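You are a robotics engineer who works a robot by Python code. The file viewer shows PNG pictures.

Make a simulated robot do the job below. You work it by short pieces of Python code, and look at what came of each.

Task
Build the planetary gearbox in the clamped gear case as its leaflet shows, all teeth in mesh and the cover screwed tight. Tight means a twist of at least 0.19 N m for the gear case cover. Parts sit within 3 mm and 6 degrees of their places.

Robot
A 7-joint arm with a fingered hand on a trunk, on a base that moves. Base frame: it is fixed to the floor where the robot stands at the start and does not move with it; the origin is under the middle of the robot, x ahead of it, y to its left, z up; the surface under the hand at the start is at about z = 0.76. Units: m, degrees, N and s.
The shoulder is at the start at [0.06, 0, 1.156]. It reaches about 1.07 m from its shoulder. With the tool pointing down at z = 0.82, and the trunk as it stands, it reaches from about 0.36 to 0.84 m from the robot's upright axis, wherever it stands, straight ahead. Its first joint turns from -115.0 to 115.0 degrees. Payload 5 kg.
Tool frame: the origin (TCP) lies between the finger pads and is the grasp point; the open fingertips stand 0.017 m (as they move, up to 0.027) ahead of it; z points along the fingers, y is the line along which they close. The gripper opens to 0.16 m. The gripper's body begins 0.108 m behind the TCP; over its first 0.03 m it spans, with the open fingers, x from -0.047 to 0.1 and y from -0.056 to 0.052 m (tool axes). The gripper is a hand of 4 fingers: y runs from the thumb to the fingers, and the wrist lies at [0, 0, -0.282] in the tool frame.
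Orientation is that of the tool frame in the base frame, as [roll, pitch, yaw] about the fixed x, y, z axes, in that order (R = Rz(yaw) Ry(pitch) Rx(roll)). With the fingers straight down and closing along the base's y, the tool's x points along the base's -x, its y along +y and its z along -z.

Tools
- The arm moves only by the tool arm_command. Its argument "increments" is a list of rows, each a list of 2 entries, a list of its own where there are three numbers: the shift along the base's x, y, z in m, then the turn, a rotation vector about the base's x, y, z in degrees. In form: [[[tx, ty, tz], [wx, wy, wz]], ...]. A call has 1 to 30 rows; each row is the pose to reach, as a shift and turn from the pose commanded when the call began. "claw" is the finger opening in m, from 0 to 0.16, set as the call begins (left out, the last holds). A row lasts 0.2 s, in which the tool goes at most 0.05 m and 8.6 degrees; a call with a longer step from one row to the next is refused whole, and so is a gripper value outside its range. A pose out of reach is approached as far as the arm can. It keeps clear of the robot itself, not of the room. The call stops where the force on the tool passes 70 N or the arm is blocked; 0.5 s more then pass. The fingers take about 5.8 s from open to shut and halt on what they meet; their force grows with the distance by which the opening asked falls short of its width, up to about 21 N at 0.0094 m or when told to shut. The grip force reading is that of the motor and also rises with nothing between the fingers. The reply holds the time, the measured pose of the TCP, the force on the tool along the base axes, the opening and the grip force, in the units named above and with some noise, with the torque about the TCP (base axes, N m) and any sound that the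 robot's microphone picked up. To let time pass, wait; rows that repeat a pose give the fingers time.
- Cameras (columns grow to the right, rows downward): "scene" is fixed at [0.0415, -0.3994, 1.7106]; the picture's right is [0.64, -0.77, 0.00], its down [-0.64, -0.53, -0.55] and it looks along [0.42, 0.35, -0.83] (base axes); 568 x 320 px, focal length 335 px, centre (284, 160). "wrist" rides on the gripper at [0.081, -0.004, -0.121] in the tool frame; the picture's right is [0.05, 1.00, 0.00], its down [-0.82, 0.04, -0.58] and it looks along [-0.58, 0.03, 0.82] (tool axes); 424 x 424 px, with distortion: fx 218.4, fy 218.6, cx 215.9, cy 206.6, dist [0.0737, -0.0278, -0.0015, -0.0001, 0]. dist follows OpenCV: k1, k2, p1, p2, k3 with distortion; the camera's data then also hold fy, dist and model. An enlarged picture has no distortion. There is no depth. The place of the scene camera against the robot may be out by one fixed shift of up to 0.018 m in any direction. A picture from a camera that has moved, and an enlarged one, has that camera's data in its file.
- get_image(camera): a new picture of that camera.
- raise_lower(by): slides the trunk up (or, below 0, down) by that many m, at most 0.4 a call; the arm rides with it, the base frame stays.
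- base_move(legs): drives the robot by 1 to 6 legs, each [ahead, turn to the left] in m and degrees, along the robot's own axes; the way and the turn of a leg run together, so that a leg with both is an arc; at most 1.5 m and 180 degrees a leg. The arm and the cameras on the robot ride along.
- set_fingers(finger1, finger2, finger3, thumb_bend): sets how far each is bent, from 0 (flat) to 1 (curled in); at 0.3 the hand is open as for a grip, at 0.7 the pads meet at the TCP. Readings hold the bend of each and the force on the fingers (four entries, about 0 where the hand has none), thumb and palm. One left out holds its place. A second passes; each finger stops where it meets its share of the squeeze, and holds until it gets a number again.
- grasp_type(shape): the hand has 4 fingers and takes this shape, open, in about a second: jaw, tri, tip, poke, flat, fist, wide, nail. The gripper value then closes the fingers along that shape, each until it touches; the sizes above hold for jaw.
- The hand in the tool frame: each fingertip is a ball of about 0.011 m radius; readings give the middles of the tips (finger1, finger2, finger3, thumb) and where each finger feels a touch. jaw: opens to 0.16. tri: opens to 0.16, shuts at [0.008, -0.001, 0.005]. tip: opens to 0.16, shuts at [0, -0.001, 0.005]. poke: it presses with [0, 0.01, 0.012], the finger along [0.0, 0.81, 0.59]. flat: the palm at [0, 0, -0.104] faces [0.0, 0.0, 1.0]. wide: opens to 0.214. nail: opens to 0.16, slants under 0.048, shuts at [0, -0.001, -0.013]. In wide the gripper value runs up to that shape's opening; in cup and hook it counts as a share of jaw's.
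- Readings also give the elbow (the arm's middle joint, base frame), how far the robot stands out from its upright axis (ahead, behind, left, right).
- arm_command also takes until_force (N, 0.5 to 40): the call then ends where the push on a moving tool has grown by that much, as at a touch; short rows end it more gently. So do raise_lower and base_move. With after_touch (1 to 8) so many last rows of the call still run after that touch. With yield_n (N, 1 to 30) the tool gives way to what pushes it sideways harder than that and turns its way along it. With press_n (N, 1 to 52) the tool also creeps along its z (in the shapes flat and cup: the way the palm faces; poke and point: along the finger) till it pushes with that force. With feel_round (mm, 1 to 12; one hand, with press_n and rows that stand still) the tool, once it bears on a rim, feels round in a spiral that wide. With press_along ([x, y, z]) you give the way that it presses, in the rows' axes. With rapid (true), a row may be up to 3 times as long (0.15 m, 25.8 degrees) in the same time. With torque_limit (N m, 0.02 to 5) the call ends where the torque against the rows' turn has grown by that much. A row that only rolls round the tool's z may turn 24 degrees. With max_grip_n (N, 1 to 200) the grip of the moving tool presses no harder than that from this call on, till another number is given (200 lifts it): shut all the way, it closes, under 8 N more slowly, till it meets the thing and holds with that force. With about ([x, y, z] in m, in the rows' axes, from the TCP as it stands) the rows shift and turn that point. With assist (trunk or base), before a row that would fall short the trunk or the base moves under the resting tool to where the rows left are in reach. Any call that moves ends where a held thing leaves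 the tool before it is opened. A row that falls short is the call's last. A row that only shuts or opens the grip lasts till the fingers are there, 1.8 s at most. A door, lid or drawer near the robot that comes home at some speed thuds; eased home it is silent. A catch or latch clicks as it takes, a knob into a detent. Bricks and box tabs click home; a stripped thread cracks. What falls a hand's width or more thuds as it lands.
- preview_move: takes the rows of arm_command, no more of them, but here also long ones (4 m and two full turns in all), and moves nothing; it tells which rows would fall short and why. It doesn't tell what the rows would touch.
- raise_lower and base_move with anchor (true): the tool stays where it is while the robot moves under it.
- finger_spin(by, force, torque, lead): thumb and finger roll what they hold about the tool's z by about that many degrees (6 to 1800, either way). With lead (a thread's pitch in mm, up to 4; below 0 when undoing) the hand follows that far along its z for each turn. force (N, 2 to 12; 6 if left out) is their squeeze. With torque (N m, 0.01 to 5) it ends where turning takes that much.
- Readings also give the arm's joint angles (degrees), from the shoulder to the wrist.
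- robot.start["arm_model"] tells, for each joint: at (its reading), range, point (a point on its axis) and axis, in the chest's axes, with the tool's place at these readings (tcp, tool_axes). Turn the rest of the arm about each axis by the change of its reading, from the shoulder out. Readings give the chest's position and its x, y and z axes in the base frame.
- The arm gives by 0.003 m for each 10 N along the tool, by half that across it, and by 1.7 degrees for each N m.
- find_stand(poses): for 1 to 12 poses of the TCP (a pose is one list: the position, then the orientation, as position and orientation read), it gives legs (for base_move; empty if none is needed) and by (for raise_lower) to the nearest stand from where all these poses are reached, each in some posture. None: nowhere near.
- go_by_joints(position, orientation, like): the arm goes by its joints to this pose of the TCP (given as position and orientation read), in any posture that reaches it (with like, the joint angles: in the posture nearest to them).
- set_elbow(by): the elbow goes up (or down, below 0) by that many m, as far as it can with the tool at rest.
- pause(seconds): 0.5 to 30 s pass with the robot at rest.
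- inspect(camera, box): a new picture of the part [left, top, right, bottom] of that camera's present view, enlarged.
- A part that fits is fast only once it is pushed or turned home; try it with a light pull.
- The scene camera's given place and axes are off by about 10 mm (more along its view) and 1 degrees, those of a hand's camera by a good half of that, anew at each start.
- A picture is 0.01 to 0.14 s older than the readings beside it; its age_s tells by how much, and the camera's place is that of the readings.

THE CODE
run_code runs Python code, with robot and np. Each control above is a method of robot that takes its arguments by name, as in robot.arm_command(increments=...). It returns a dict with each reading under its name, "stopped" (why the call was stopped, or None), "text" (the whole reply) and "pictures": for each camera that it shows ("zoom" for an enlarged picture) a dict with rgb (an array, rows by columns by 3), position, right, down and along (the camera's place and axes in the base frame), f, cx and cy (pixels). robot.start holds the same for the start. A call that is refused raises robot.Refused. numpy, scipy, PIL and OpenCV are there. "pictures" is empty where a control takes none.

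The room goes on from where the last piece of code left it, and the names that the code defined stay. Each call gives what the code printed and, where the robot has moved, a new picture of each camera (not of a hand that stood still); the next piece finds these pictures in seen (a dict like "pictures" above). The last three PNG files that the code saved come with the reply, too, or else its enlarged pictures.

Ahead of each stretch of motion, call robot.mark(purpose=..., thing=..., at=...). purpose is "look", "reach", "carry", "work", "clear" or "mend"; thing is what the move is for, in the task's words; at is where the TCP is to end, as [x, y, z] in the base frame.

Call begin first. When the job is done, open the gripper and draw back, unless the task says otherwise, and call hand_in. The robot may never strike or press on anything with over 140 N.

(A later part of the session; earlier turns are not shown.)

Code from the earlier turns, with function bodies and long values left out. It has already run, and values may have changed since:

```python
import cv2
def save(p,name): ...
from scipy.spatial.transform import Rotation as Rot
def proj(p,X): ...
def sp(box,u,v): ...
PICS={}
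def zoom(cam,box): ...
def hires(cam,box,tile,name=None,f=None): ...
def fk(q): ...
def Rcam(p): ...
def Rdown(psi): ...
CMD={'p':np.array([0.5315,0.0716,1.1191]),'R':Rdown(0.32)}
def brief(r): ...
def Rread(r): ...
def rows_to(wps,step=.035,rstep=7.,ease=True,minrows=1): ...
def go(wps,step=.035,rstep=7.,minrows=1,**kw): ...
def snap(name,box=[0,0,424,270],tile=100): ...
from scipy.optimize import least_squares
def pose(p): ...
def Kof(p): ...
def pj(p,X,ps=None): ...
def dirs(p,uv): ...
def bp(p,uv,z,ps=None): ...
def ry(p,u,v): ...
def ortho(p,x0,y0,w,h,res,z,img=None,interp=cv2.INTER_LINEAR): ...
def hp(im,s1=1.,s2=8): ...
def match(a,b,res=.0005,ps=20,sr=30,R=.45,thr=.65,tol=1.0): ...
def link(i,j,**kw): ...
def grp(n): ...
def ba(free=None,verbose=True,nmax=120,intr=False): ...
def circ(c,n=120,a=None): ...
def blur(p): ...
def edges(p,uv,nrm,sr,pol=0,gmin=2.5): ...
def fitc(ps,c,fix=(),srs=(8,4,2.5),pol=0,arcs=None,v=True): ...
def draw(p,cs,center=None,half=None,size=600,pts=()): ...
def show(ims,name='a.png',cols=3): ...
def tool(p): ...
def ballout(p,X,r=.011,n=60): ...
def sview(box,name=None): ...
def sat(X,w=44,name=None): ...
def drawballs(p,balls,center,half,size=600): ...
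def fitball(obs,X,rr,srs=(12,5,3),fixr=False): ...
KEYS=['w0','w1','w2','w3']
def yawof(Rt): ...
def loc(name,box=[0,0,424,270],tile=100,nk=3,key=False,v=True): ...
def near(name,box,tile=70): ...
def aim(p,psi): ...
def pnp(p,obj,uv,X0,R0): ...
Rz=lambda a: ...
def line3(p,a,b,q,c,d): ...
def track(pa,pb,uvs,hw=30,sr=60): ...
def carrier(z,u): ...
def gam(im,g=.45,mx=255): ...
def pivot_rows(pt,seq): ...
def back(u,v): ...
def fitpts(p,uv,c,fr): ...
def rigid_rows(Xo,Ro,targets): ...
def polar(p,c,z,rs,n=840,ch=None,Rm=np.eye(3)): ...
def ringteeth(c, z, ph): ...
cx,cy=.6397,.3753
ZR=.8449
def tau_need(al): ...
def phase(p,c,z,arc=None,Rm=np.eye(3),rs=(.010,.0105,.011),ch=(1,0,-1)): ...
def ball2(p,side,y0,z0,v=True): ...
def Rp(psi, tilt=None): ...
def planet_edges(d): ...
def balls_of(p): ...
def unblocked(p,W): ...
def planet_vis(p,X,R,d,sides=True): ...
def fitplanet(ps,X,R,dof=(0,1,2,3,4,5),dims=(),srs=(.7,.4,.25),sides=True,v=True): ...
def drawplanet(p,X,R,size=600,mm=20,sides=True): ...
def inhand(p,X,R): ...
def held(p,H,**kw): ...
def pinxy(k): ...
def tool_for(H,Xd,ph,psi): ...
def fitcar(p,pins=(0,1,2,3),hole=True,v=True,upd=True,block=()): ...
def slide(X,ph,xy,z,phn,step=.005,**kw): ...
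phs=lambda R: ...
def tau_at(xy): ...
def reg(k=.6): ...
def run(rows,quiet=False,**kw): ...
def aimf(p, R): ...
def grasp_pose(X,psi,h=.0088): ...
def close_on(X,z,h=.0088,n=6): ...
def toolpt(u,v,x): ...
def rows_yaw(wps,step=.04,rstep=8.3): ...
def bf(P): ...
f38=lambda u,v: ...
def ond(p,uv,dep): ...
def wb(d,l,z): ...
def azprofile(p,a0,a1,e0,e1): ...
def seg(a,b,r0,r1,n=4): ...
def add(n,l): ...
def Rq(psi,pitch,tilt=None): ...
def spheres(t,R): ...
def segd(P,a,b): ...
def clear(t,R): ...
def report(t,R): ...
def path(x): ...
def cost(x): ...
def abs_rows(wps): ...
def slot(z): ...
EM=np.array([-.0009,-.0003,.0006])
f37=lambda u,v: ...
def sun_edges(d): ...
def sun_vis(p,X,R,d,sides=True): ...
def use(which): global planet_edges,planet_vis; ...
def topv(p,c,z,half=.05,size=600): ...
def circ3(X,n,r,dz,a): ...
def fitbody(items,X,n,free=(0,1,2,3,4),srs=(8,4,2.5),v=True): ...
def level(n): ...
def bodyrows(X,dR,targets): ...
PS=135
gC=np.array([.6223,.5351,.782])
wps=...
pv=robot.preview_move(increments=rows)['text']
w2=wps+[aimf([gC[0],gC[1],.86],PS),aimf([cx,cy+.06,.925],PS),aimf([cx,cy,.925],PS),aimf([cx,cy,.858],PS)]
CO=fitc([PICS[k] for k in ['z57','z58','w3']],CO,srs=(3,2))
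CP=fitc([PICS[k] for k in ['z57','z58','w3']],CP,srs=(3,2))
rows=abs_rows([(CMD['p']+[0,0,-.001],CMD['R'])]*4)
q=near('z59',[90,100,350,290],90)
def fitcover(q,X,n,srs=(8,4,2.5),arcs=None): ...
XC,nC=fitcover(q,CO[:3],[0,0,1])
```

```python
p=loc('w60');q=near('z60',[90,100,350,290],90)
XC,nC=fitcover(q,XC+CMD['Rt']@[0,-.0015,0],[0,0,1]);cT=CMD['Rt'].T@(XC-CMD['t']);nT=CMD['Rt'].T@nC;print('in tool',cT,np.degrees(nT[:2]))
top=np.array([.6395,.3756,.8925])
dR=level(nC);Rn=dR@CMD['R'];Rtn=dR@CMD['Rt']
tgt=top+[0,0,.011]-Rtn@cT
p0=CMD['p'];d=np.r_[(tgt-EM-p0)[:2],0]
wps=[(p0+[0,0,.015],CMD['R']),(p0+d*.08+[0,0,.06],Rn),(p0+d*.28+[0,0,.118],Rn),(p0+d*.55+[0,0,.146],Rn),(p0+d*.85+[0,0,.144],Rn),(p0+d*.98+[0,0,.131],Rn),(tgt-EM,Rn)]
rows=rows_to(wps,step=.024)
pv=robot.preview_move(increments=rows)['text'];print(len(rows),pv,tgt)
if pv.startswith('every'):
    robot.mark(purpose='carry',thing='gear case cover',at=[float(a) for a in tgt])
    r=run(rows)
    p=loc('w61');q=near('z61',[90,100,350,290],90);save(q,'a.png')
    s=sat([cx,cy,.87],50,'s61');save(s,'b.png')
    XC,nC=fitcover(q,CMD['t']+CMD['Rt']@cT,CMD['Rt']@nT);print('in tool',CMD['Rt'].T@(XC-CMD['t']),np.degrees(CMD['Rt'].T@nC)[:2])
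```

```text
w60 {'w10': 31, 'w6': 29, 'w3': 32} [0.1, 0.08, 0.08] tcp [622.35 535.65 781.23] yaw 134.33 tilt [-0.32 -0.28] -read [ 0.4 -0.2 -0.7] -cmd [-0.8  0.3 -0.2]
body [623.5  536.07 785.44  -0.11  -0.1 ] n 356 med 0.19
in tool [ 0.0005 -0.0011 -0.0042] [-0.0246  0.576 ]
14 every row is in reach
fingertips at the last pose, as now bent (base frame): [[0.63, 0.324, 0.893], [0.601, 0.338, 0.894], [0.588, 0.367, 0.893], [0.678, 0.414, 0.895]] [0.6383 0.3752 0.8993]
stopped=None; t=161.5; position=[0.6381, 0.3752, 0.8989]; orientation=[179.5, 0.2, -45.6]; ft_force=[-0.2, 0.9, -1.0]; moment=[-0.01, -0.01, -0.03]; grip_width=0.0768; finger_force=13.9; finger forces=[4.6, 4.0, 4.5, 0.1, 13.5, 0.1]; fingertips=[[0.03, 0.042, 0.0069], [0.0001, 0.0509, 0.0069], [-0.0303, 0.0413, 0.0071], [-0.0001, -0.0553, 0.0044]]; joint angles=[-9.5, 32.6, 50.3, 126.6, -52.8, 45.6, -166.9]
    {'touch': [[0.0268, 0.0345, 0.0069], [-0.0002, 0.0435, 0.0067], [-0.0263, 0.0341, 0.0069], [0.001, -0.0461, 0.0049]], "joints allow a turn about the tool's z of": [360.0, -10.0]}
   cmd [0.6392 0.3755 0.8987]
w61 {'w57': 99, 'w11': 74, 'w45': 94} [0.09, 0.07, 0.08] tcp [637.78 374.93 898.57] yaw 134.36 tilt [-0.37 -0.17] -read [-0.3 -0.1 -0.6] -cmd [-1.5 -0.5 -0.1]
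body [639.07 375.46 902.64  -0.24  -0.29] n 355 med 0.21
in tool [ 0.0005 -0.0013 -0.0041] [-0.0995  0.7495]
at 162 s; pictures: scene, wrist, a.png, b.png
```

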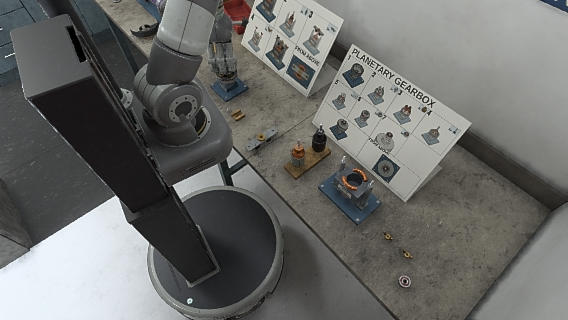

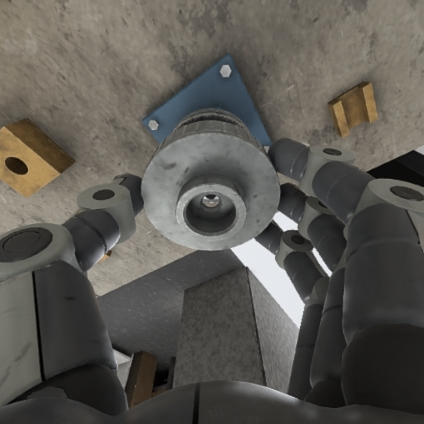

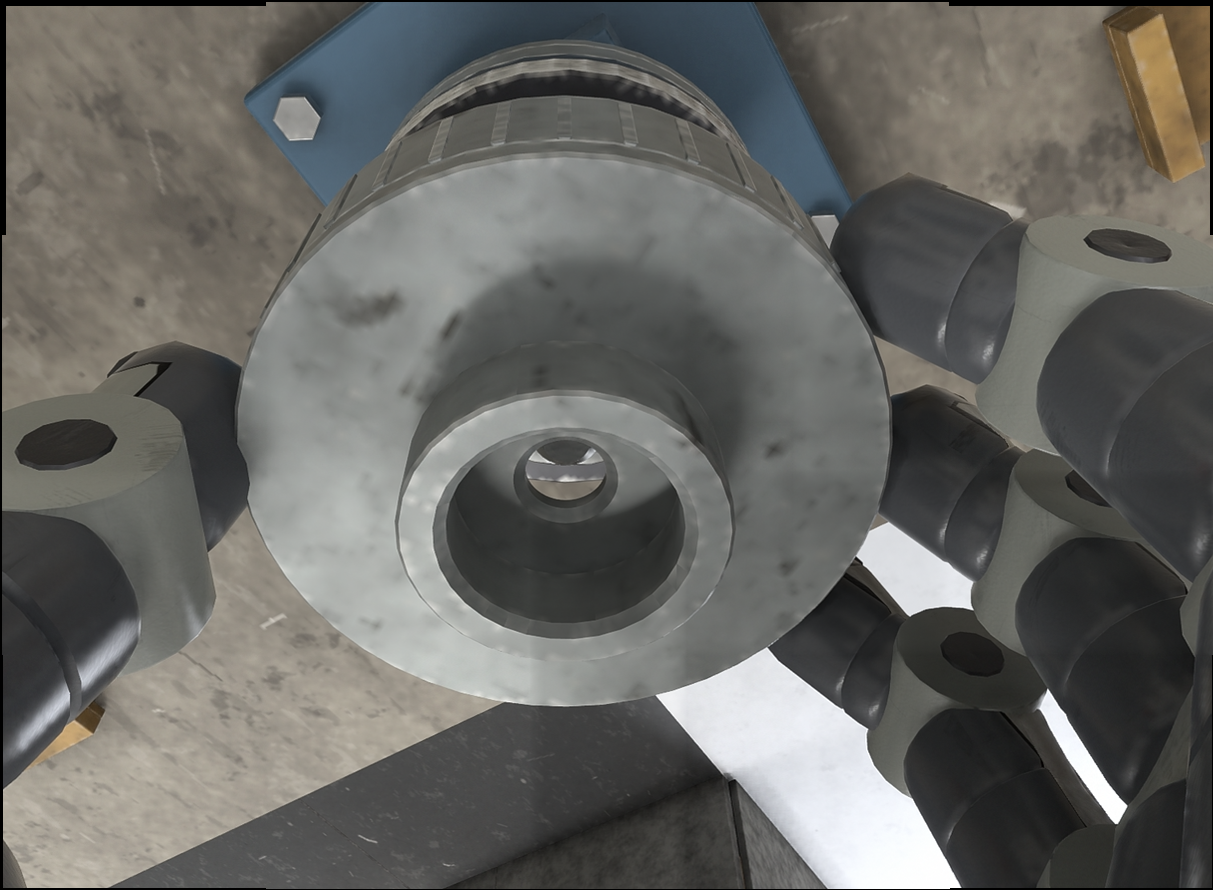

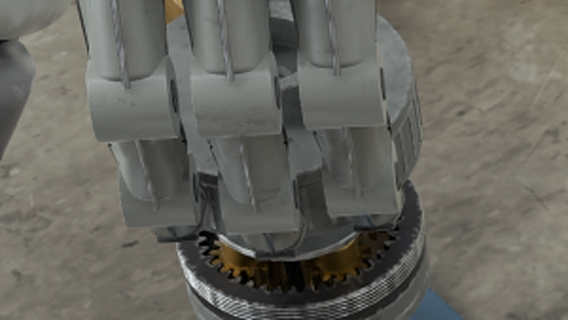

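```python
dR=level(nC)
xy=np.array([cx,cy])+[0,.0001]
zs=[.901,.8985,.896,.8935,.890,.8855,.881,.8765,.873,.8705,.869,.8675,.866,.865,.864,.863,.862,.861,.860,.859]
rows=bodyrows(XC,dR,[[*xy,z] for z in zs])
robot.mark(purpose='carry',thing='gear case cover',at=[.6384,.3749,.858])
r=run(rows,until_force=4)
p=loc('w62');q=near('z62',[90,100,350,290],90);save(q,'a.png')
s=sat([cx,cy,.85],50,'s62');save(s,'b.png')
XC,nC=fitcover(q,CMD['t']+CMD['Rt']@cT,CMD['Rt']@nT);print('in tool',CMD['Rt'].T@(XC-CMD['t']),np.degrees(CMD['Rt'].T@nC)[:2])
```

```text
stopped=stopped in row 14: the force on the tool changed by as much as was asked; the commanded pose now lies on the row's line, as far along as the tool got; t=164.9; position=[0.6369, 0.3736, 0.8637]; orientation=[179.1, 0.1, -45.6]; ft_force=[-2.1, 0.0, 0.6]; moment=[-0.05, 0.05, -0.01]; grip_width=0.0768; finger_force=14.0; finger forces=[5.3, 4.5, 5.1, 0.1, 13.4, 0.0]; fingertips=[[0.03, 0.042, 0.0069], [0.0004, 0.0522, 0.007], [-0.0306, 0.0411, 0.0068], [0.0002, -0.0551, 0.0049]]; joint angles=[-13.7, 36.9, 45.4, 126.1, -57.1, 42.5, -162.0]
    {'touch': [[0.0258, 0.0357, 0.0064], [-0.0001, 0.043, 0.0066], [-0.0257, 0.035, 0.0069], [0.0011, -0.0455, 0.004]], "joints allow a turn about the tool's z of": [360.0, -10.0], 'stopped in row 14': "the force on the tool changed by as much as was asked; the commanded pose now lies on the row's line, as far along as the tool got"}
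   cmd [0.6399 0.3754 0.8631]
w62 {'w57': 90, 'w45': 64, 'w11': 63} [0.08, 0.1, 0.08] tcp [638.45 374.96 863.05] yaw 134.36 tilt [-0.74 -0.53] -read [ 1.1  0.6 -0.6] -cmd [-1.4 -0.4 -0. ]
body [639.47 375.31 867.24   0.05  -0.05] n 355 med 0.19
in tool [ 0.0005 -0.0009 -0.0042] [-0.0708  0.8967]
at 165 s; pictures: scene, wrist, a.png, b.png
```

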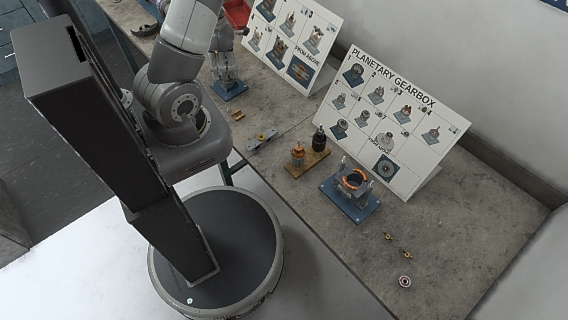

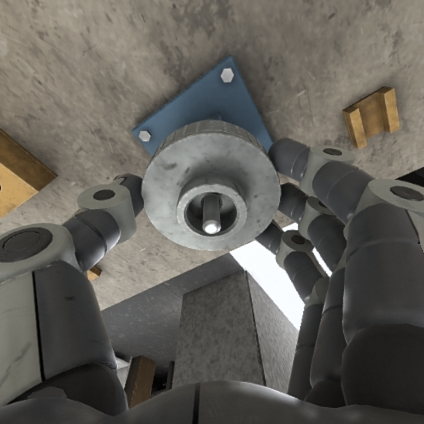

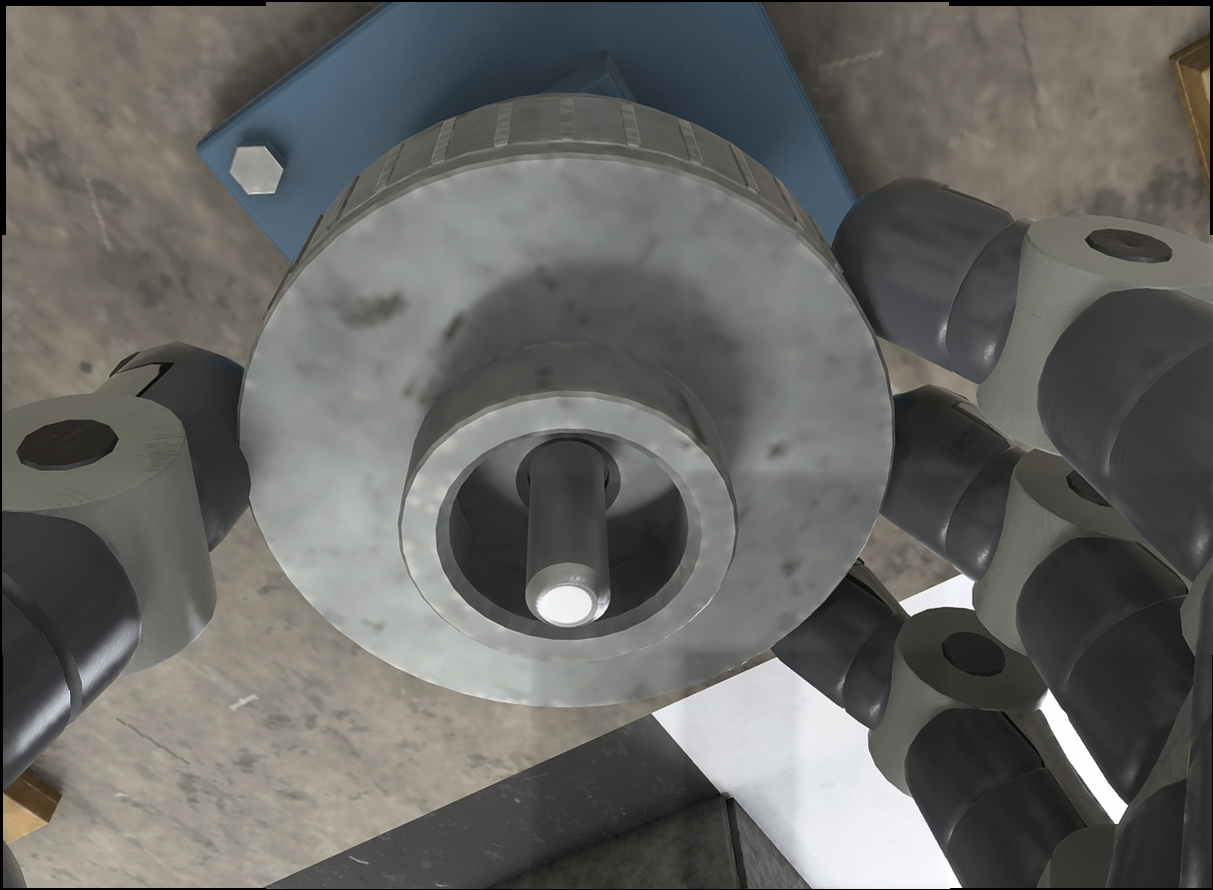

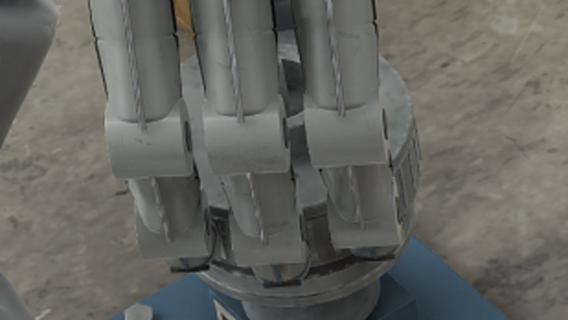

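```python
KEYS.append('w62')
cT=np.array([.0005,-.0012,-.0042]);nT=CMD['Rt'].T@np.array([0,0,1.])
def screwrows(angs,dzs=None,xy=None):
    X=CMD['t']+CMD['Rt']@cT;w=[]
    dR=level(CMD['Rt']@nT)
    for i,a in enumerate(angs):
        Rt=Rz(-a)@dR@CMD['Rt'];T=np.array([*( (cx-.0001,cy) if xy is None else xy),X[2]+(0 if dzs is None else dzs[i])])
        w.append(aim(T-Rt@cT,Rt))
    return abs_rows(w)
def coverphase(q,X,n):
    a=np.radians(np.arange(0,360,.25));g=cv2.cvtColor(q['rgb'],cv2.COLOR_RGB2GRAY).astype(np.float32)
    U=np.stack([pj(q,circ3(X,n,r,0,a)) for r in np.arange(.031,.0425,.0002)]).astype(np.float32)
    im=cv2.remap(g,U[...,0],U[...,1],cv2.INTER_LINEAR)
    im=im/cv2.GaussianBlur(im,(0,0),12)-1
    return cv2.GaussianBlur(im,(0,0),1.)
def dphase(A,B):
    cc=np.fft.irfft((np.fft.rfft(B,axis=1)*np.conj(np.fft.rfft(A,axis=1))).sum(0));k=cc.argmax()
    return (-k*.25)%360,cc[k]/np.sqrt((A*A).sum()*(B*B).sum())
PH0=coverphase(q,XC,nC);Z0=XC[2]
def covercheck(k):
    global p,q,XC,nC
    p=loc('w%d'%k);q=near('z%d'%k,[90,100,350,290],90)
    XC,nC=fitcover(q,CMD['t']+CMD['Rt']@cT,np.array([0,0,1.]),srs=(12,6,3,2));print('in tool',CMD['Rt'].T@(XC-CMD['t']),np.degrees(CMD['Rt'].T@nC)[:2])
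    print('turned cw',dphase(PH0,coverphase(q,XC,nC)),'sunk mm',round((Z0-XC[2])*1e3,2))
angs=np.cumsum([3,5]+[7]*11+[5])
robot.mark(purpose='work',thing='gear case cover',at=[float(a) for a in CMD['t']-[0,0,.001]])
r=run(screwrows(angs),press_n=3,torque_limit=.25)
covercheck(63);save(q,'a.png')
```

```text
stopped=None; t=168.0; position=[0.6384, 0.3758, 0.863]; orientation=[179.1, 0.5, -135.7]; ft_force=[-1.8, 0.9, 0.7]; moment=[-0.06, -0.02, 0.02]; grip_width=0.0768; finger_force=14.2; finger forces=[6.2, 4.5, 5.8, 0.0, 14.0, 0.0]; fingertips=[[0.0303, 0.0419, 0.0064], [0.0, 0.0526, 0.0061], [-0.0298, 0.0412, 0.0057], [-0.0004, -0.0557, 0.0033]]; joint angles=[-26.8, 30.7, 29.3, 127.0, -37.8, 33.1, -83.8]
    {'touch': [[0.0269, 0.0342, 0.0061], [-0.0004, 0.0427, 0.0064], [-0.0254, 0.0335, 0.0064], [0.0014, -0.0456, 0.0046]], "joints allow a turn about the tool's z of": [340.0, -110.0]}
   cmd [0.6393 0.3761 0.8624]
w63 {'w13': 99, 'w11': 119, 'w57': 83} [0.08, 0.08, 0.09] tcp [639.26 376.57 862.38] yaw 44.59 tilt [-0.15  0.89] -read [ 0.7  0.3 -0.1] -cmd [-0.   0.5 -0. ]
body [639.6  375.37 866.89  -0.03  -0.1 ] n 328 med 0.24
in tool [ 0.0006 -0.001  -0.0045] [-0.4309  0.6897]
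turned cw (np.float64(89.75), np.float32(0.71297586)) sunk mm 0.35
at 168 s; pictures: scene, wrist, a.png
```

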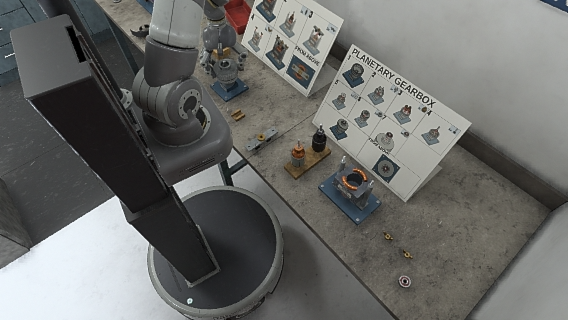

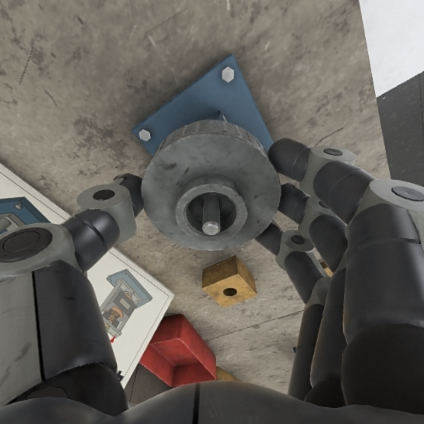

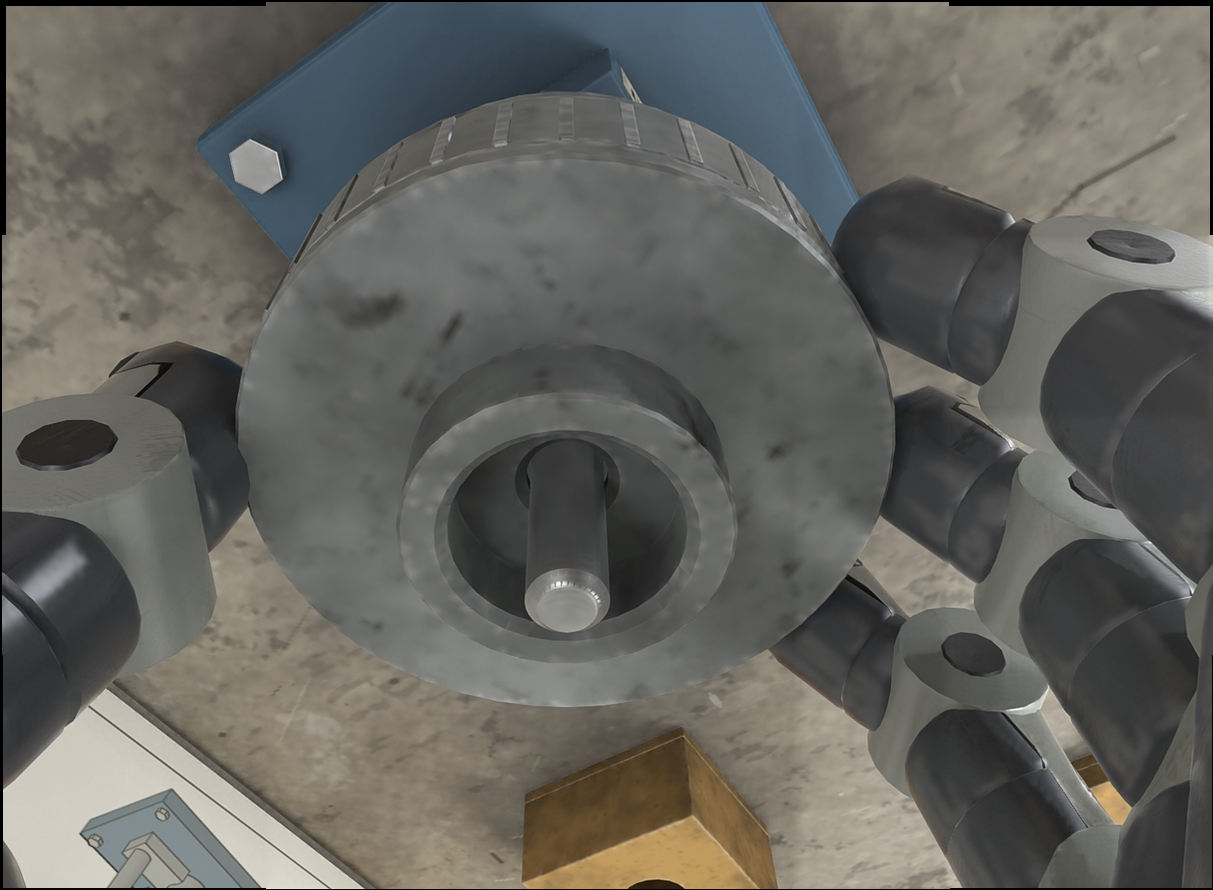

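```python
angs=np.cumsum([3,5]+[7]*22+[5])
cT=np.array([.0005,-.0009,-.0044])
robot.mark(purpose='work',thing='gear case cover',at=[float(a) for a in CMD['t']-[0,0,.001]])
rows=screwrows(angs);print(robot.preview_move(increments=rows)['text'])
r=run(rows,press_n=3,torque_limit=.2,max_grip_n=8)
covercheck(64);save(q,'a.png')
s=sat([cx,cy,.85],50,'s64');save(s,'b.png')
```

```text
every row is in reach
fingertips at the last pose, as now bent (base frame): [[0.693, 0.377, 0.857], [0.685, 0.346, 0.857], [0.659, 0.327, 0.857], [0.594, 0.404, 0.857]]
stopped=None; t=173.4; position=[0.6415, 0.3745, 0.8613]; orientation=[179.2, 0.4, 57.2]; ft_force=[-0.7, -1.6, 0.2]; moment=[0.06, 0.13, 0.03]; grip_width=0.078; finger_force=7.7; finger forces=[3.5, 2.7, 4.3, 0.0, 9.3, 0.1]; fingertips=[[0.0303, 0.0419, 0.0064], [0.0, 0.0526, 0.0061], [-0.0298, 0.0412, 0.0057], [-0.0004, -0.0557, 0.0033]]; joint angles=[-64.6, 28.0, -12.0, 126.8, 2.9, 30.1, 49.7]
    {'touch': [[0.0268, 0.0345, 0.0053], [-0.0001, 0.043, 0.006], [-0.0261, 0.0335, 0.0061], [0.0012, -0.0461, 0.0038]], "joints allow a turn about the tool's z of": [170.0, -270.0]}
   cmd [0.6424 0.3748 0.8607]
w64 {'w45': 69, 'w11': 68, 'w62': 33} [0.08, 0.08, 0.09] tcp [640.4  374.12 861.79] yaw -122.60 tilt [ 0.53 -0.71] -read [ 0.2 -0.  -0.2] -cmd [-2.  -0.7  1.1]
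body [639.95 375.96 867.12  -0.21  -0.39] n 341 med 0.61
in tool [ 0.0013 -0.0013 -0.0054] [-0.7579  0.8685]
turned cw (np.float64(257.0), np.float32(0.71258956)) sunk mm 0.13
at 173 s; pictures: scene, wrist, a.png, b.png
```

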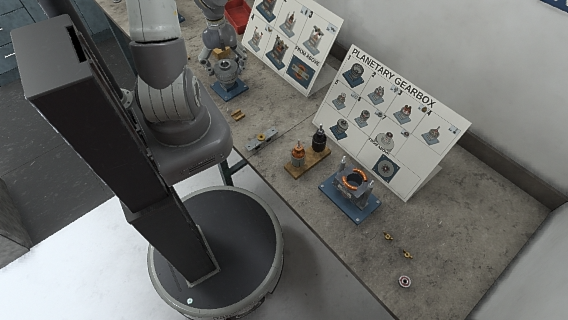

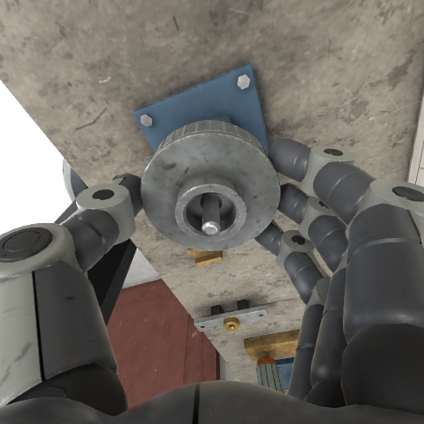

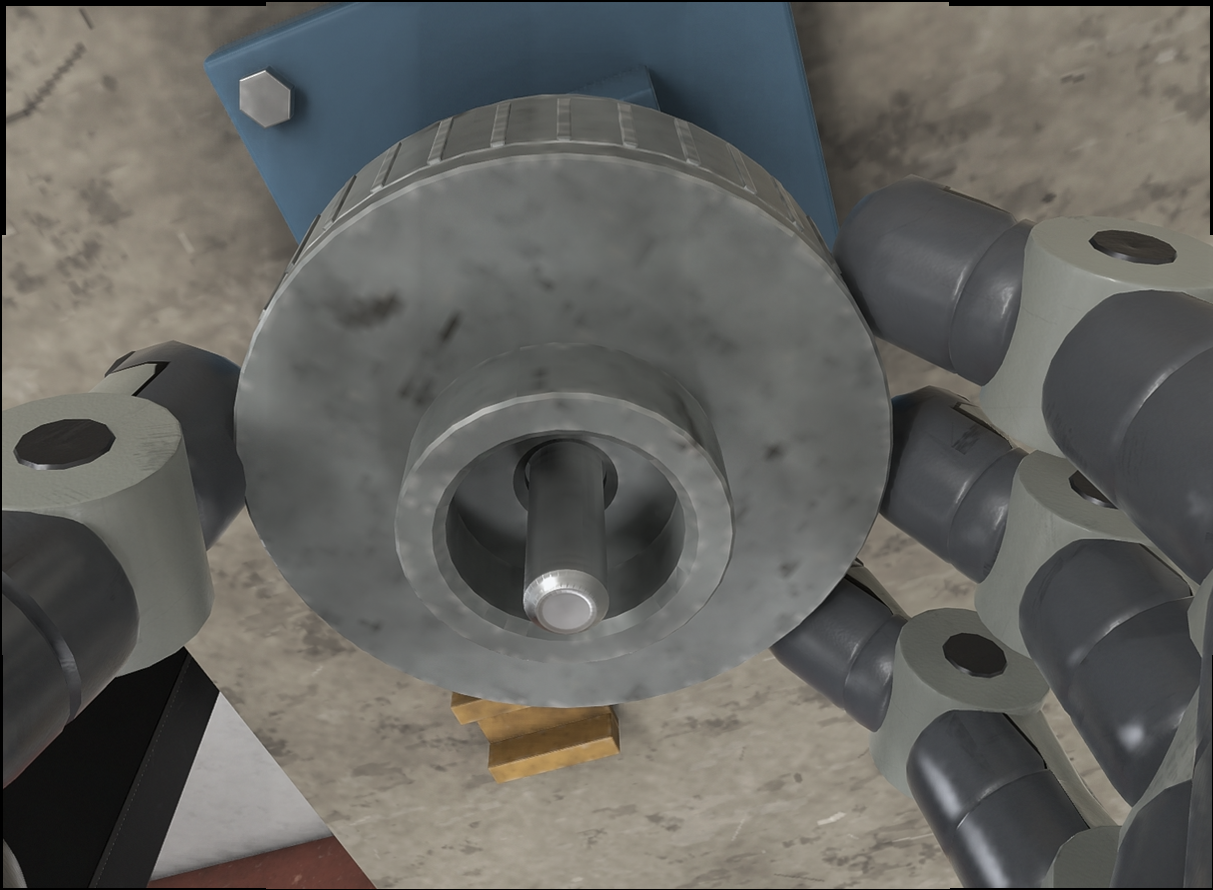

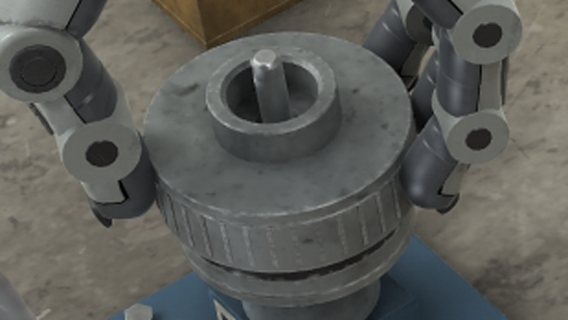

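```python
def covertex(q,X,n,ph,rr,dz):
    a=np.radians(np.arange(0,360,.5)-ph);g=cv2.cvtColor(q['rgb'],cv2.COLOR_RGB2GRAY).astype(np.float32)
    g=cv2.GaussianBlur(g,(0,0),1.2)/cv2.GaussianBlur(g,(0,0),6)-1
    return g
def hp(q):
    if 'hp' not in q:
        g=cv2.cvtColor(q['rgb'],cv2.COLOR_RGB2GRAY).astype(np.float32)+1
        q['hp']=np.clip(cv2.GaussianBlur(g,(0,0),1.5)/cv2.GaussianBlur(g,(0,0),5)-1,-.06,.06)
    return q['hp']
from scipy.ndimage import map_coordinates
from scipy.optimize import minimize
aa,rr=np.meshgrid(np.radians(np.arange(0,360,.6)),np.arange(.025,.0418,.0004));aa=aa.ravel();rr=rr.ravel()
def cpts(x,m=slice(None)):
    R=Rot.from_rotvec([-x[4],x[3],0],degrees=True).as_matrix()@Rz(-x[5])
    return np.c_[rr[m]*np.cos(aa[m]),rr[m]*np.sin(aa[m]),0*rr[m]]@R.T+np.array(x[:3])*1e-3
def cvis(q,x):
    P=cpts(x);C,_=pose(q);ok=np.ones(len(P),bool)
    for dz in np.linspace(0,.0135,6):
        Q=P+(C-P)*(dz/(C[2]-P[:,2]))[:,None];ok&=np.linalg.norm(Q[:,:2]-np.array(x[:2])*1e-3,axis=1)>.0245
    return ok
def samp(q,P): u=pj(q,P);return map_coordinates(hp(q),[u[:,1],u[:,0]],order=1)
XREF=[622.25,534.97,785.3,0,0,0];QREF=PICS['z58']
def covertrack(q,x0):
    m=cvis(QREF,XREF)&cvis(q,x0);A=samp(QREF,cpts(XREF,m));A=(A-A.mean())/A.std()
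    def f(d):
        B=samp(q,cpts(np.array(x0)+d,m));return (B-B.mean())/B.std()-A
    s=least_squares(f,np.zeros(6),diff_step=None,jac='3-point',x_scale=.1,loss='soft_l1');x=np.array(x0)+s.x
    print('track',np.round(x,2),'ncc %.2f'%(1-np.mean(s.fun**2)/2));return x
for k,ph in [(59,0),(62,0),(63,89.75),(64,257)]:
    t,Rt=tool(PICS['w%d'%k]);X=t+Rt@(np.array([.0005,-.0011,-.0042]) if k>59 else np.array([.0004,0,-.004]))
    covertrack(PICS['z%d'%k],[*(X*1e3),0,0,ph])
```

```text
track [622.84 535.58 785.29  -0.07   0.01   0.06] ncc 0.98
track [639.5  375.29 867.33   0.02  -0.04   0.26] ncc 0.89
track [639.58 375.33 867.     0.04  -0.    90.05] ncc 0.87
track [639.51 375.27 866.28  -0.1    0.04 257.21] ncc 0.86
at 173 s; pictures: none, as the robot has not moved
```

```python
KEYS.append('w64')
TURN=[257.2]
def covercheck(k,add):
    global p,q,XC,nC
    p=loc('w%d'%k);q=near('z%d'%k,[90,100,350,290],90)
    X=np.array([.63955,.3753,.86733-.0015*(TURN[0]+add)/360])
    ph,_=dphase(PH0,coverphase(q,X,np.array([0,0,1.])));ph+=360*round((TURN[0]+add-ph)/360)
    X[2]=.86733-.0015*ph/360
    x=covertrack(q,[*(X*1e3),0,0,ph]);TURN[0]=x[5];XC=x[:3]*1e-3
    print('in tool',CMD['Rt'].T@(XC-CMD['t']),'hand+cover angle',round((yawof(CMD['Rt'])+x[5])%360,2))
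print(CMD['Rt'].T@(np.array([.63951,.37527,.86628])-CMD['t']))
cT=np.array([.0005,-.0011,-.0044]);nT=CMD['Rt'].T@np.array([0,0,1.])
CMD['e']=np.array([-.0011,-.0001,CMD['e'][2]])
angs=np.cumsum([3,5]+[7]*21+[5])
robot.mark(purpose='work',thing='gear case cover',at=[float(a) for a in CMD['t']-[0,0,.001]])
rows=screwrows(angs);pv=robot.preview_move(increments=rows)['text'];print(pv)
if pv.startswith('every'):
    y0=yawof(CMD['R']);r=run(rows,press_n=3,torque_limit=.2)
    covercheck(65,(y0-yawof(CMD['R']))%360);save(q,'a.png')
    s=sat([cx,cy,.85],50,'s65');save(s,'b.png')
```

```text
[ 0.0005 -0.0013 -0.0045]
every row is in reach
fingertips at the last pose, as now bent (base frame): [[0.591, 0.356, 0.856], [0.587, 0.387, 0.856], [0.605, 0.414, 0.856], [0.693, 0.364, 0.856]]
stopped=None; t=178.6; position=[0.6385, 0.3756, 0.8606]; orientation=[179.1, 0.7, -102.5]; ft_force=[0.2, -0.5, 0.9]; moment=[-0.02, -0.07, 0.07]; grip_width=0.078; finger_force=7.8; finger forces=[3.9, 2.4, 3.6, 0.0, 9.4, 0.0]; fingertips=[[0.0303, 0.0419, 0.0064], [0.0, 0.0526, 0.0061], [-0.0298, 0.0412, 0.0057], [-0.0004, -0.0557, 0.0033]]; joint angles=[-96.9, 39.7, -50.5, 126.8, 42.2, 45.4, 167.9]
    {'touch': [[0.027, 0.0342, 0.0061], [-0.0003, 0.0429, 0.006], [-0.0262, 0.034, 0.006], [0.0013, -0.0459, 0.0046]], "joints allow a turn about the tool's z of": [10.0, -360.0]}
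   cmd [0.6394 0.3759 0.86  ]
Traceback (most recent call last):
  File "code19", line 12, in loc
    ns=[link(k,name,sr=12,R=.35,tol=.8) for k in ks]
        ~~~~^^^^^^^^^^^^^^^^^^^^^^^^^^^
  File "code12", line 60, in link
    m=match(PICS[i],PICS[j],**kw)
  File "code12", line 35, in match
    A,ma=hp(ortho(a,*lo,w,h,res,z));B,mb=hp(ortho(b,*lo,w,h,res,z))
         ~~^^^^^^^^^^^^^^^^^^^^^^^^
  File "code108", line 7, in hp
    g=cv2.cvtColor(q['rgb'],cv2.COLOR_RGB2GRAY).astype(np.float32)+1
                   ~^^^^^^^
IndexError: only integers, slices (`:`), ellipsis (`...`), numpy.newaxis (`None`) and integer or boolean arrays are valid indices
at 179 s; pictures: scene, wrist, 1949_zoom.png, 1950_zoom.png, 1951_zoom.png
```

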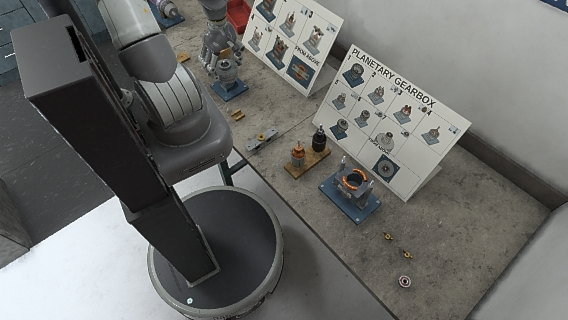

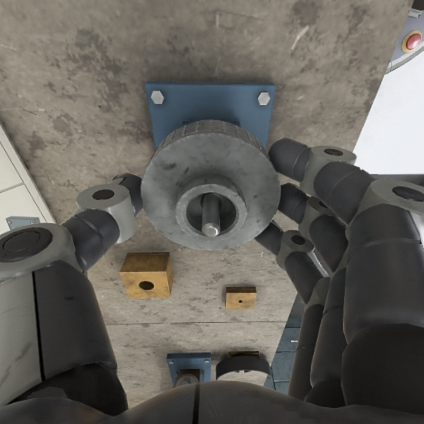

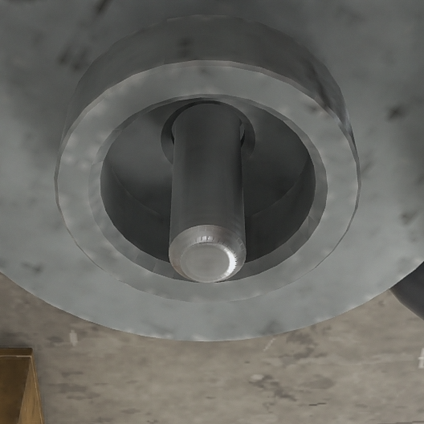

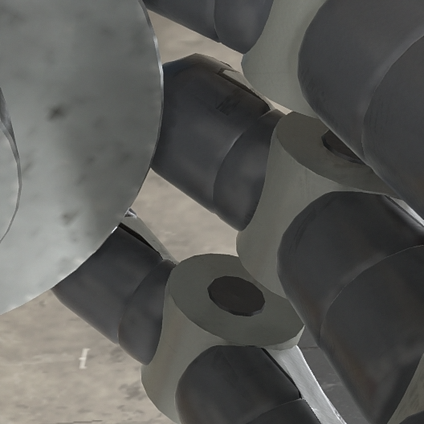

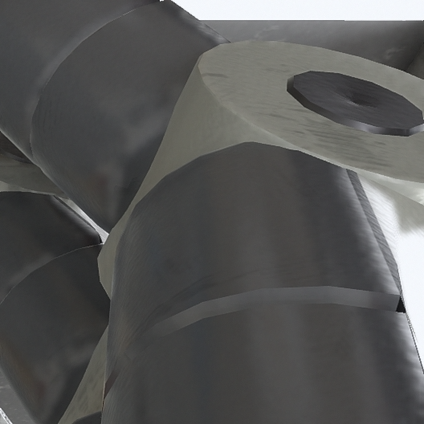

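```python
import linecache
src=''.join(linecache.getlines('code12'))
hpq=hp
exec(src[src.index('def hp('):src.index('def match(')])
def samp(q,P): u=pj(q,P);return map_coordinates(hpq(q),[u[:,1],u[:,0]],order=1)
covercheck(65,160)
s=sat([cx,cy,.84],44,'s65')
s7=PICS['s57']
show([draw(s7,[[cx,cy,ZR,.0395],[cx,cy,.838,.040],[cx,cy,.834,.040],[cx,cy,.830,.042]],size=900),draw(s,[[cx,cy,XC[2]-.0253,.0445],[cx,cy,.834,.040],[cx,cy,.830,.042]],size=900)],'e.png')
```

```text
w65 {'w57': 131, 'w13': 56, 'w11': 59} [0.08, 0.07, 0.08] tcp [638.44 376.25 861.08] yaw 77.42 tilt [-0.66  0.93] -read [ 0.1  0.3 -0.1] -cmd [-1.   0.4  1.1]
track [639.57 375.33 865.66   0.04  -0.02 417.22] ncc 0.86
in tool [ 0.0006 -0.0012 -0.0046] hand+cover angle 134.64
at 179 s; pictures: e.png
```

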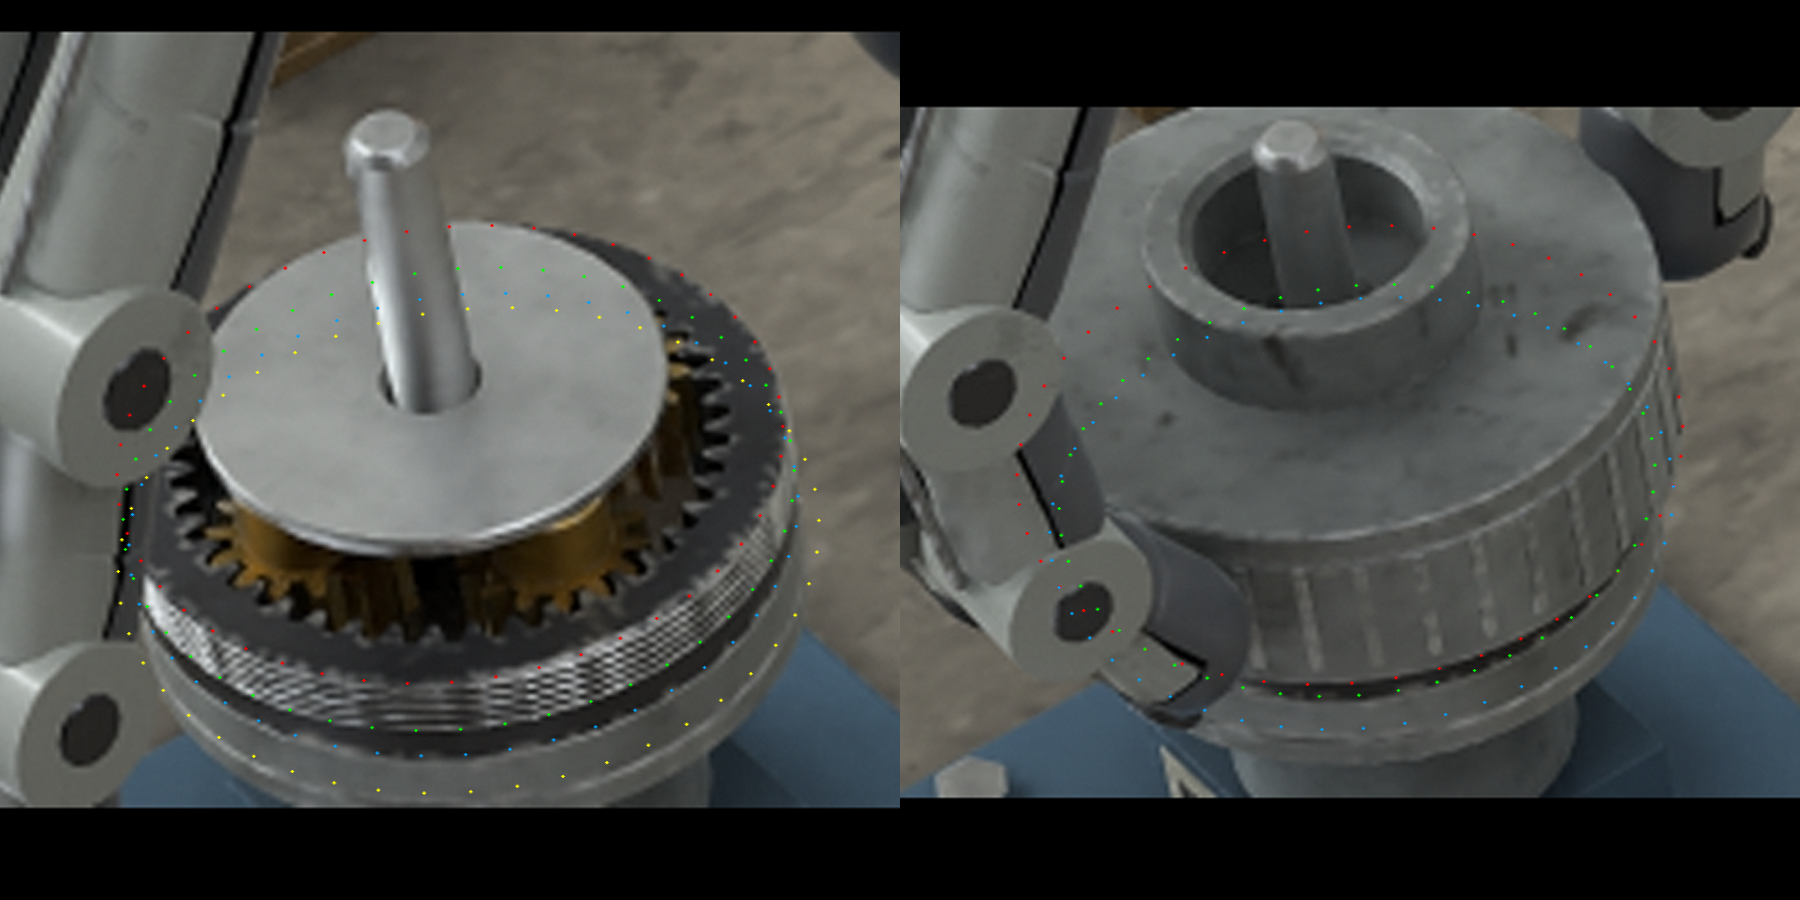

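```python
ax=-CMD['R'][:,2]
angs=np.cumsum([0,8,16]+[22]*16+[16,8]);print(angs[-1])
rows=[[[0,0,0],[float(v) for v in ax*a]] for a in angs]
pv=robot.preview_move(increments=rows)['text'];print(pv)
if pv.startswith('every'):
    robot.mark(purpose='reach',thing='gear case cover',at=[float(a) for a in CMD['t']])
    r=run(rows,claw=.104)
    covercheck(66,0)
```

```text
400
every row is in reach
fingertips at the last pose, as now bent (base frame): [[0.615, 0.33, 0.855], [0.592, 0.352, 0.855], [0.588, 0.383, 0.856], [0.688, 0.402, 0.856]]
stopped=None; t=184.3; position=[0.6389, 0.3746, 0.8613]; orientation=[179.6, 0.8, -62.2]; ft_force=[0.0, -1.2, -0.9]; moment=[0.03, 0.02, 0.02]; grip_width=0.1026; finger_force=0.2; finger forces=[0.0, 0.1, 0.0, 0.0, 0.0, 0.1]; fingertips=[[0.0302, 0.0615, 0.0062], [-0.0003, 0.062, 0.0061], [-0.0294, 0.0618, 0.0073], [0.0007, -0.065, 0.0044]]; joint angles=[-13.8, 36.6, 44.6, 126.6, -55.7, 40.2, -145.9]
    {"joints allow a turn about the tool's z of": [360.0, -30.0]}
   cmd [0.6394 0.3759 0.86  ]
w66 {'w62': 98, 'w57': 98, 'w45': 56} [0.07, 0.09, 0.08] tcp [638.54 375.69 860.6 ] yaw 117.66 tilt [-0.75  0.78] -read [-0.3  1.  -0.3] -cmd [-0.9 -0.2  0.6]
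track [639.57 375.35 865.61  -0.01  -0.08 417.28] ncc 0.82
in tool [ 0.0007 -0.0007 -0.005 ] hand+cover angle 174.95
at 184 s; pictures: scene, wrist, 2007_zoom.png, 2008_zoom.png, 2009_zoom.png
```

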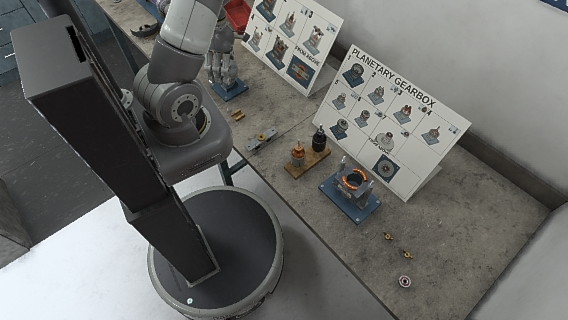

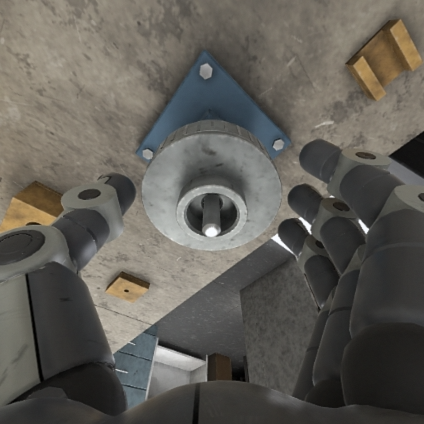

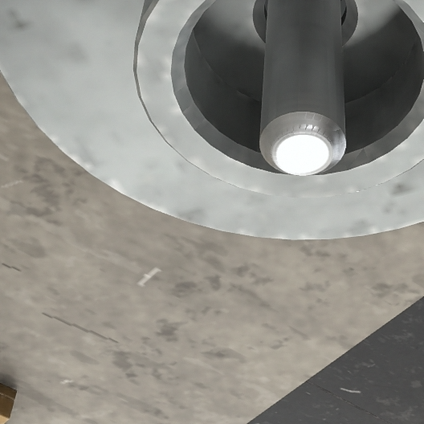

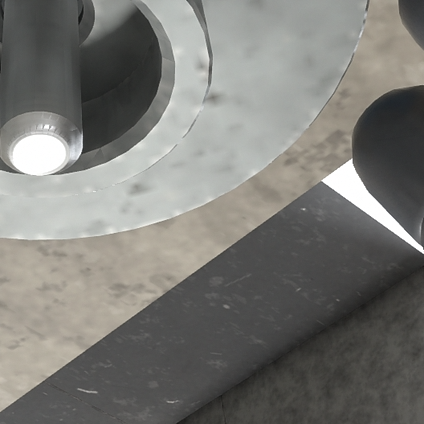

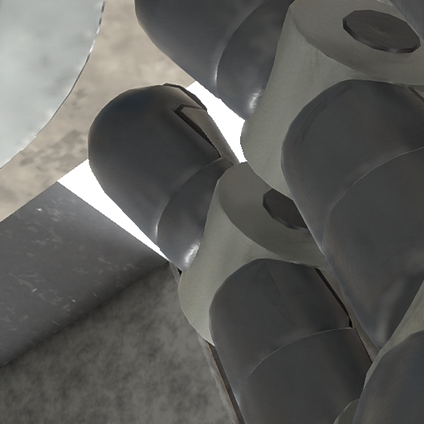

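```python
Rt=Rdown(yawof(CMD['Rt']));cT=np.array([.0001,-.0009,-.005]);nT=np.array([0,0,-1.])
w=aim(XC-Rt@cT,Rt)
robot.mark(purpose='reach',thing='gear case cover',at=[float(a) for a in XC-Rt@cT])
r=run(abs_rows([w]*8),claw=0,max_grip_n=8)
covercheck(67,0)
if min(r['finger forces'][i] for i in (0,2,4))>.8:
    cT=CMD['Rt'].T@(XC-CMD['t']);nT=CMD['Rt'].T@np.array([0,0,1.])
    CMD['e']=np.array([-.0010,-.0001,CMD['e'][2]])
    angs=np.cumsum([3,5]+[7]*23+[5])
    robot.mark(purpose='work',thing='gear case cover',at=[float(a) for a in CMD['t']-[0,0,.001]])
    y0=yawof(CMD['R']);r=run(screwrows(angs),press_n=2.5,torque_limit=.2)
    covercheck(68,(y0-yawof(CMD['R']))%360)
save(q,'a.png')
```

```text
stopped=None; t=186.4; position=[0.6377, 0.3766, 0.8608]; orientation=[179.7, -0.1, -62.3]; ft_force=[-1.4, -1.1, 0.3]; moment=[-0.01, 0.03, 0.0]; grip_width=0.0796; finger_force=8.1; finger forces=[1.0, 0.4, 1.2, 0.0, 1.3, 0.0]; fingertips=[[0.0301, 0.0439, 0.0061], [0.0003, 0.0523, 0.0063], [-0.0301, 0.0411, 0.0069], [-0.0001, -0.057, 0.0048]]; joint angles=[-14.9, 36.1, 43.9, 126.8, -56.3, 40.4, -144.7]
    {'mean force': [-0.38, -0.09, -0.04], 'touch': [[0.0245, 0.0362, 0.006], [-0.001, 0.0427, 0.0054], [-0.0249, 0.0337, 0.0064], [0.0011, -0.046, 0.0032]], "joints allow a turn about the tool's z of": [360.0, -30.0]}
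   cmd [0.6396 0.3752 0.86  ]
w67 {'w62': 103, 'w57': 102, 'w45': 55} [0.07, 0.08, 0.09] tcp [637.91 375.22 860.79] yaw 117.66 tilt [-0.17 -0.14] -read [ 0.2 -0.9 -0.1] -cmd [-1.7 -0.   0.8]
track [639.58 375.36 865.59  -0.01  -0.08 417.35] ncc 0.82
in tool [ 0.0006 -0.0015 -0.0048] hand+cover angle 175.01
stopped=None; t=192.0; position=[0.6414, 0.3766, 0.8595]; orientation=[179.5, 0.5, 123.5]; ft_force=[0.2, -0.1, 2.4]; moment=[0.01, 0.09, 0.04]; grip_width=0.0775; finger_force=7.6; finger forces=[3.1, 2.2, 3.0, 0.0, 7.7, 0.0]; fingertips=[[0.0305, 0.0418, 0.0059], [0.0007, 0.0512, 0.0078], [-0.0306, 0.041, 0.0061], [0.0, -0.0557, 0.0037]]; joint angles=[-47.1, 27.9, 7.2, 126.9, -16.4, 29.1, 0.9]
    {'touch': [[0.0253, 0.0347, 0.006], [-0.001, 0.0415, 0.0062], [-0.0262, 0.034, 0.006], [0.0008, -0.046, 0.004]], "joints allow a turn about the tool's z of": [240.0, -210.0]}
   cmd [0.6423 0.3769 0.8589]
w68 {'w18': 84, 'w11': 87, 'w45': 96} [0.08, 0.09, 0.09] tcp [641.11 375.77 859.55] yaw -56.35 tilt [ 0.72 -0.13] -read [ 0.4 -0.2  0.4] -cmd [-1.2 -1.1  0.6]
track [639.55 375.25 864.86  -0.06   0.04 591.33] ncc 0.86
in tool [ 0.0004 -0.0015 -0.0053] hand+cover angle 174.98
at 192 s; pictures: scene, wrist, a.png
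```

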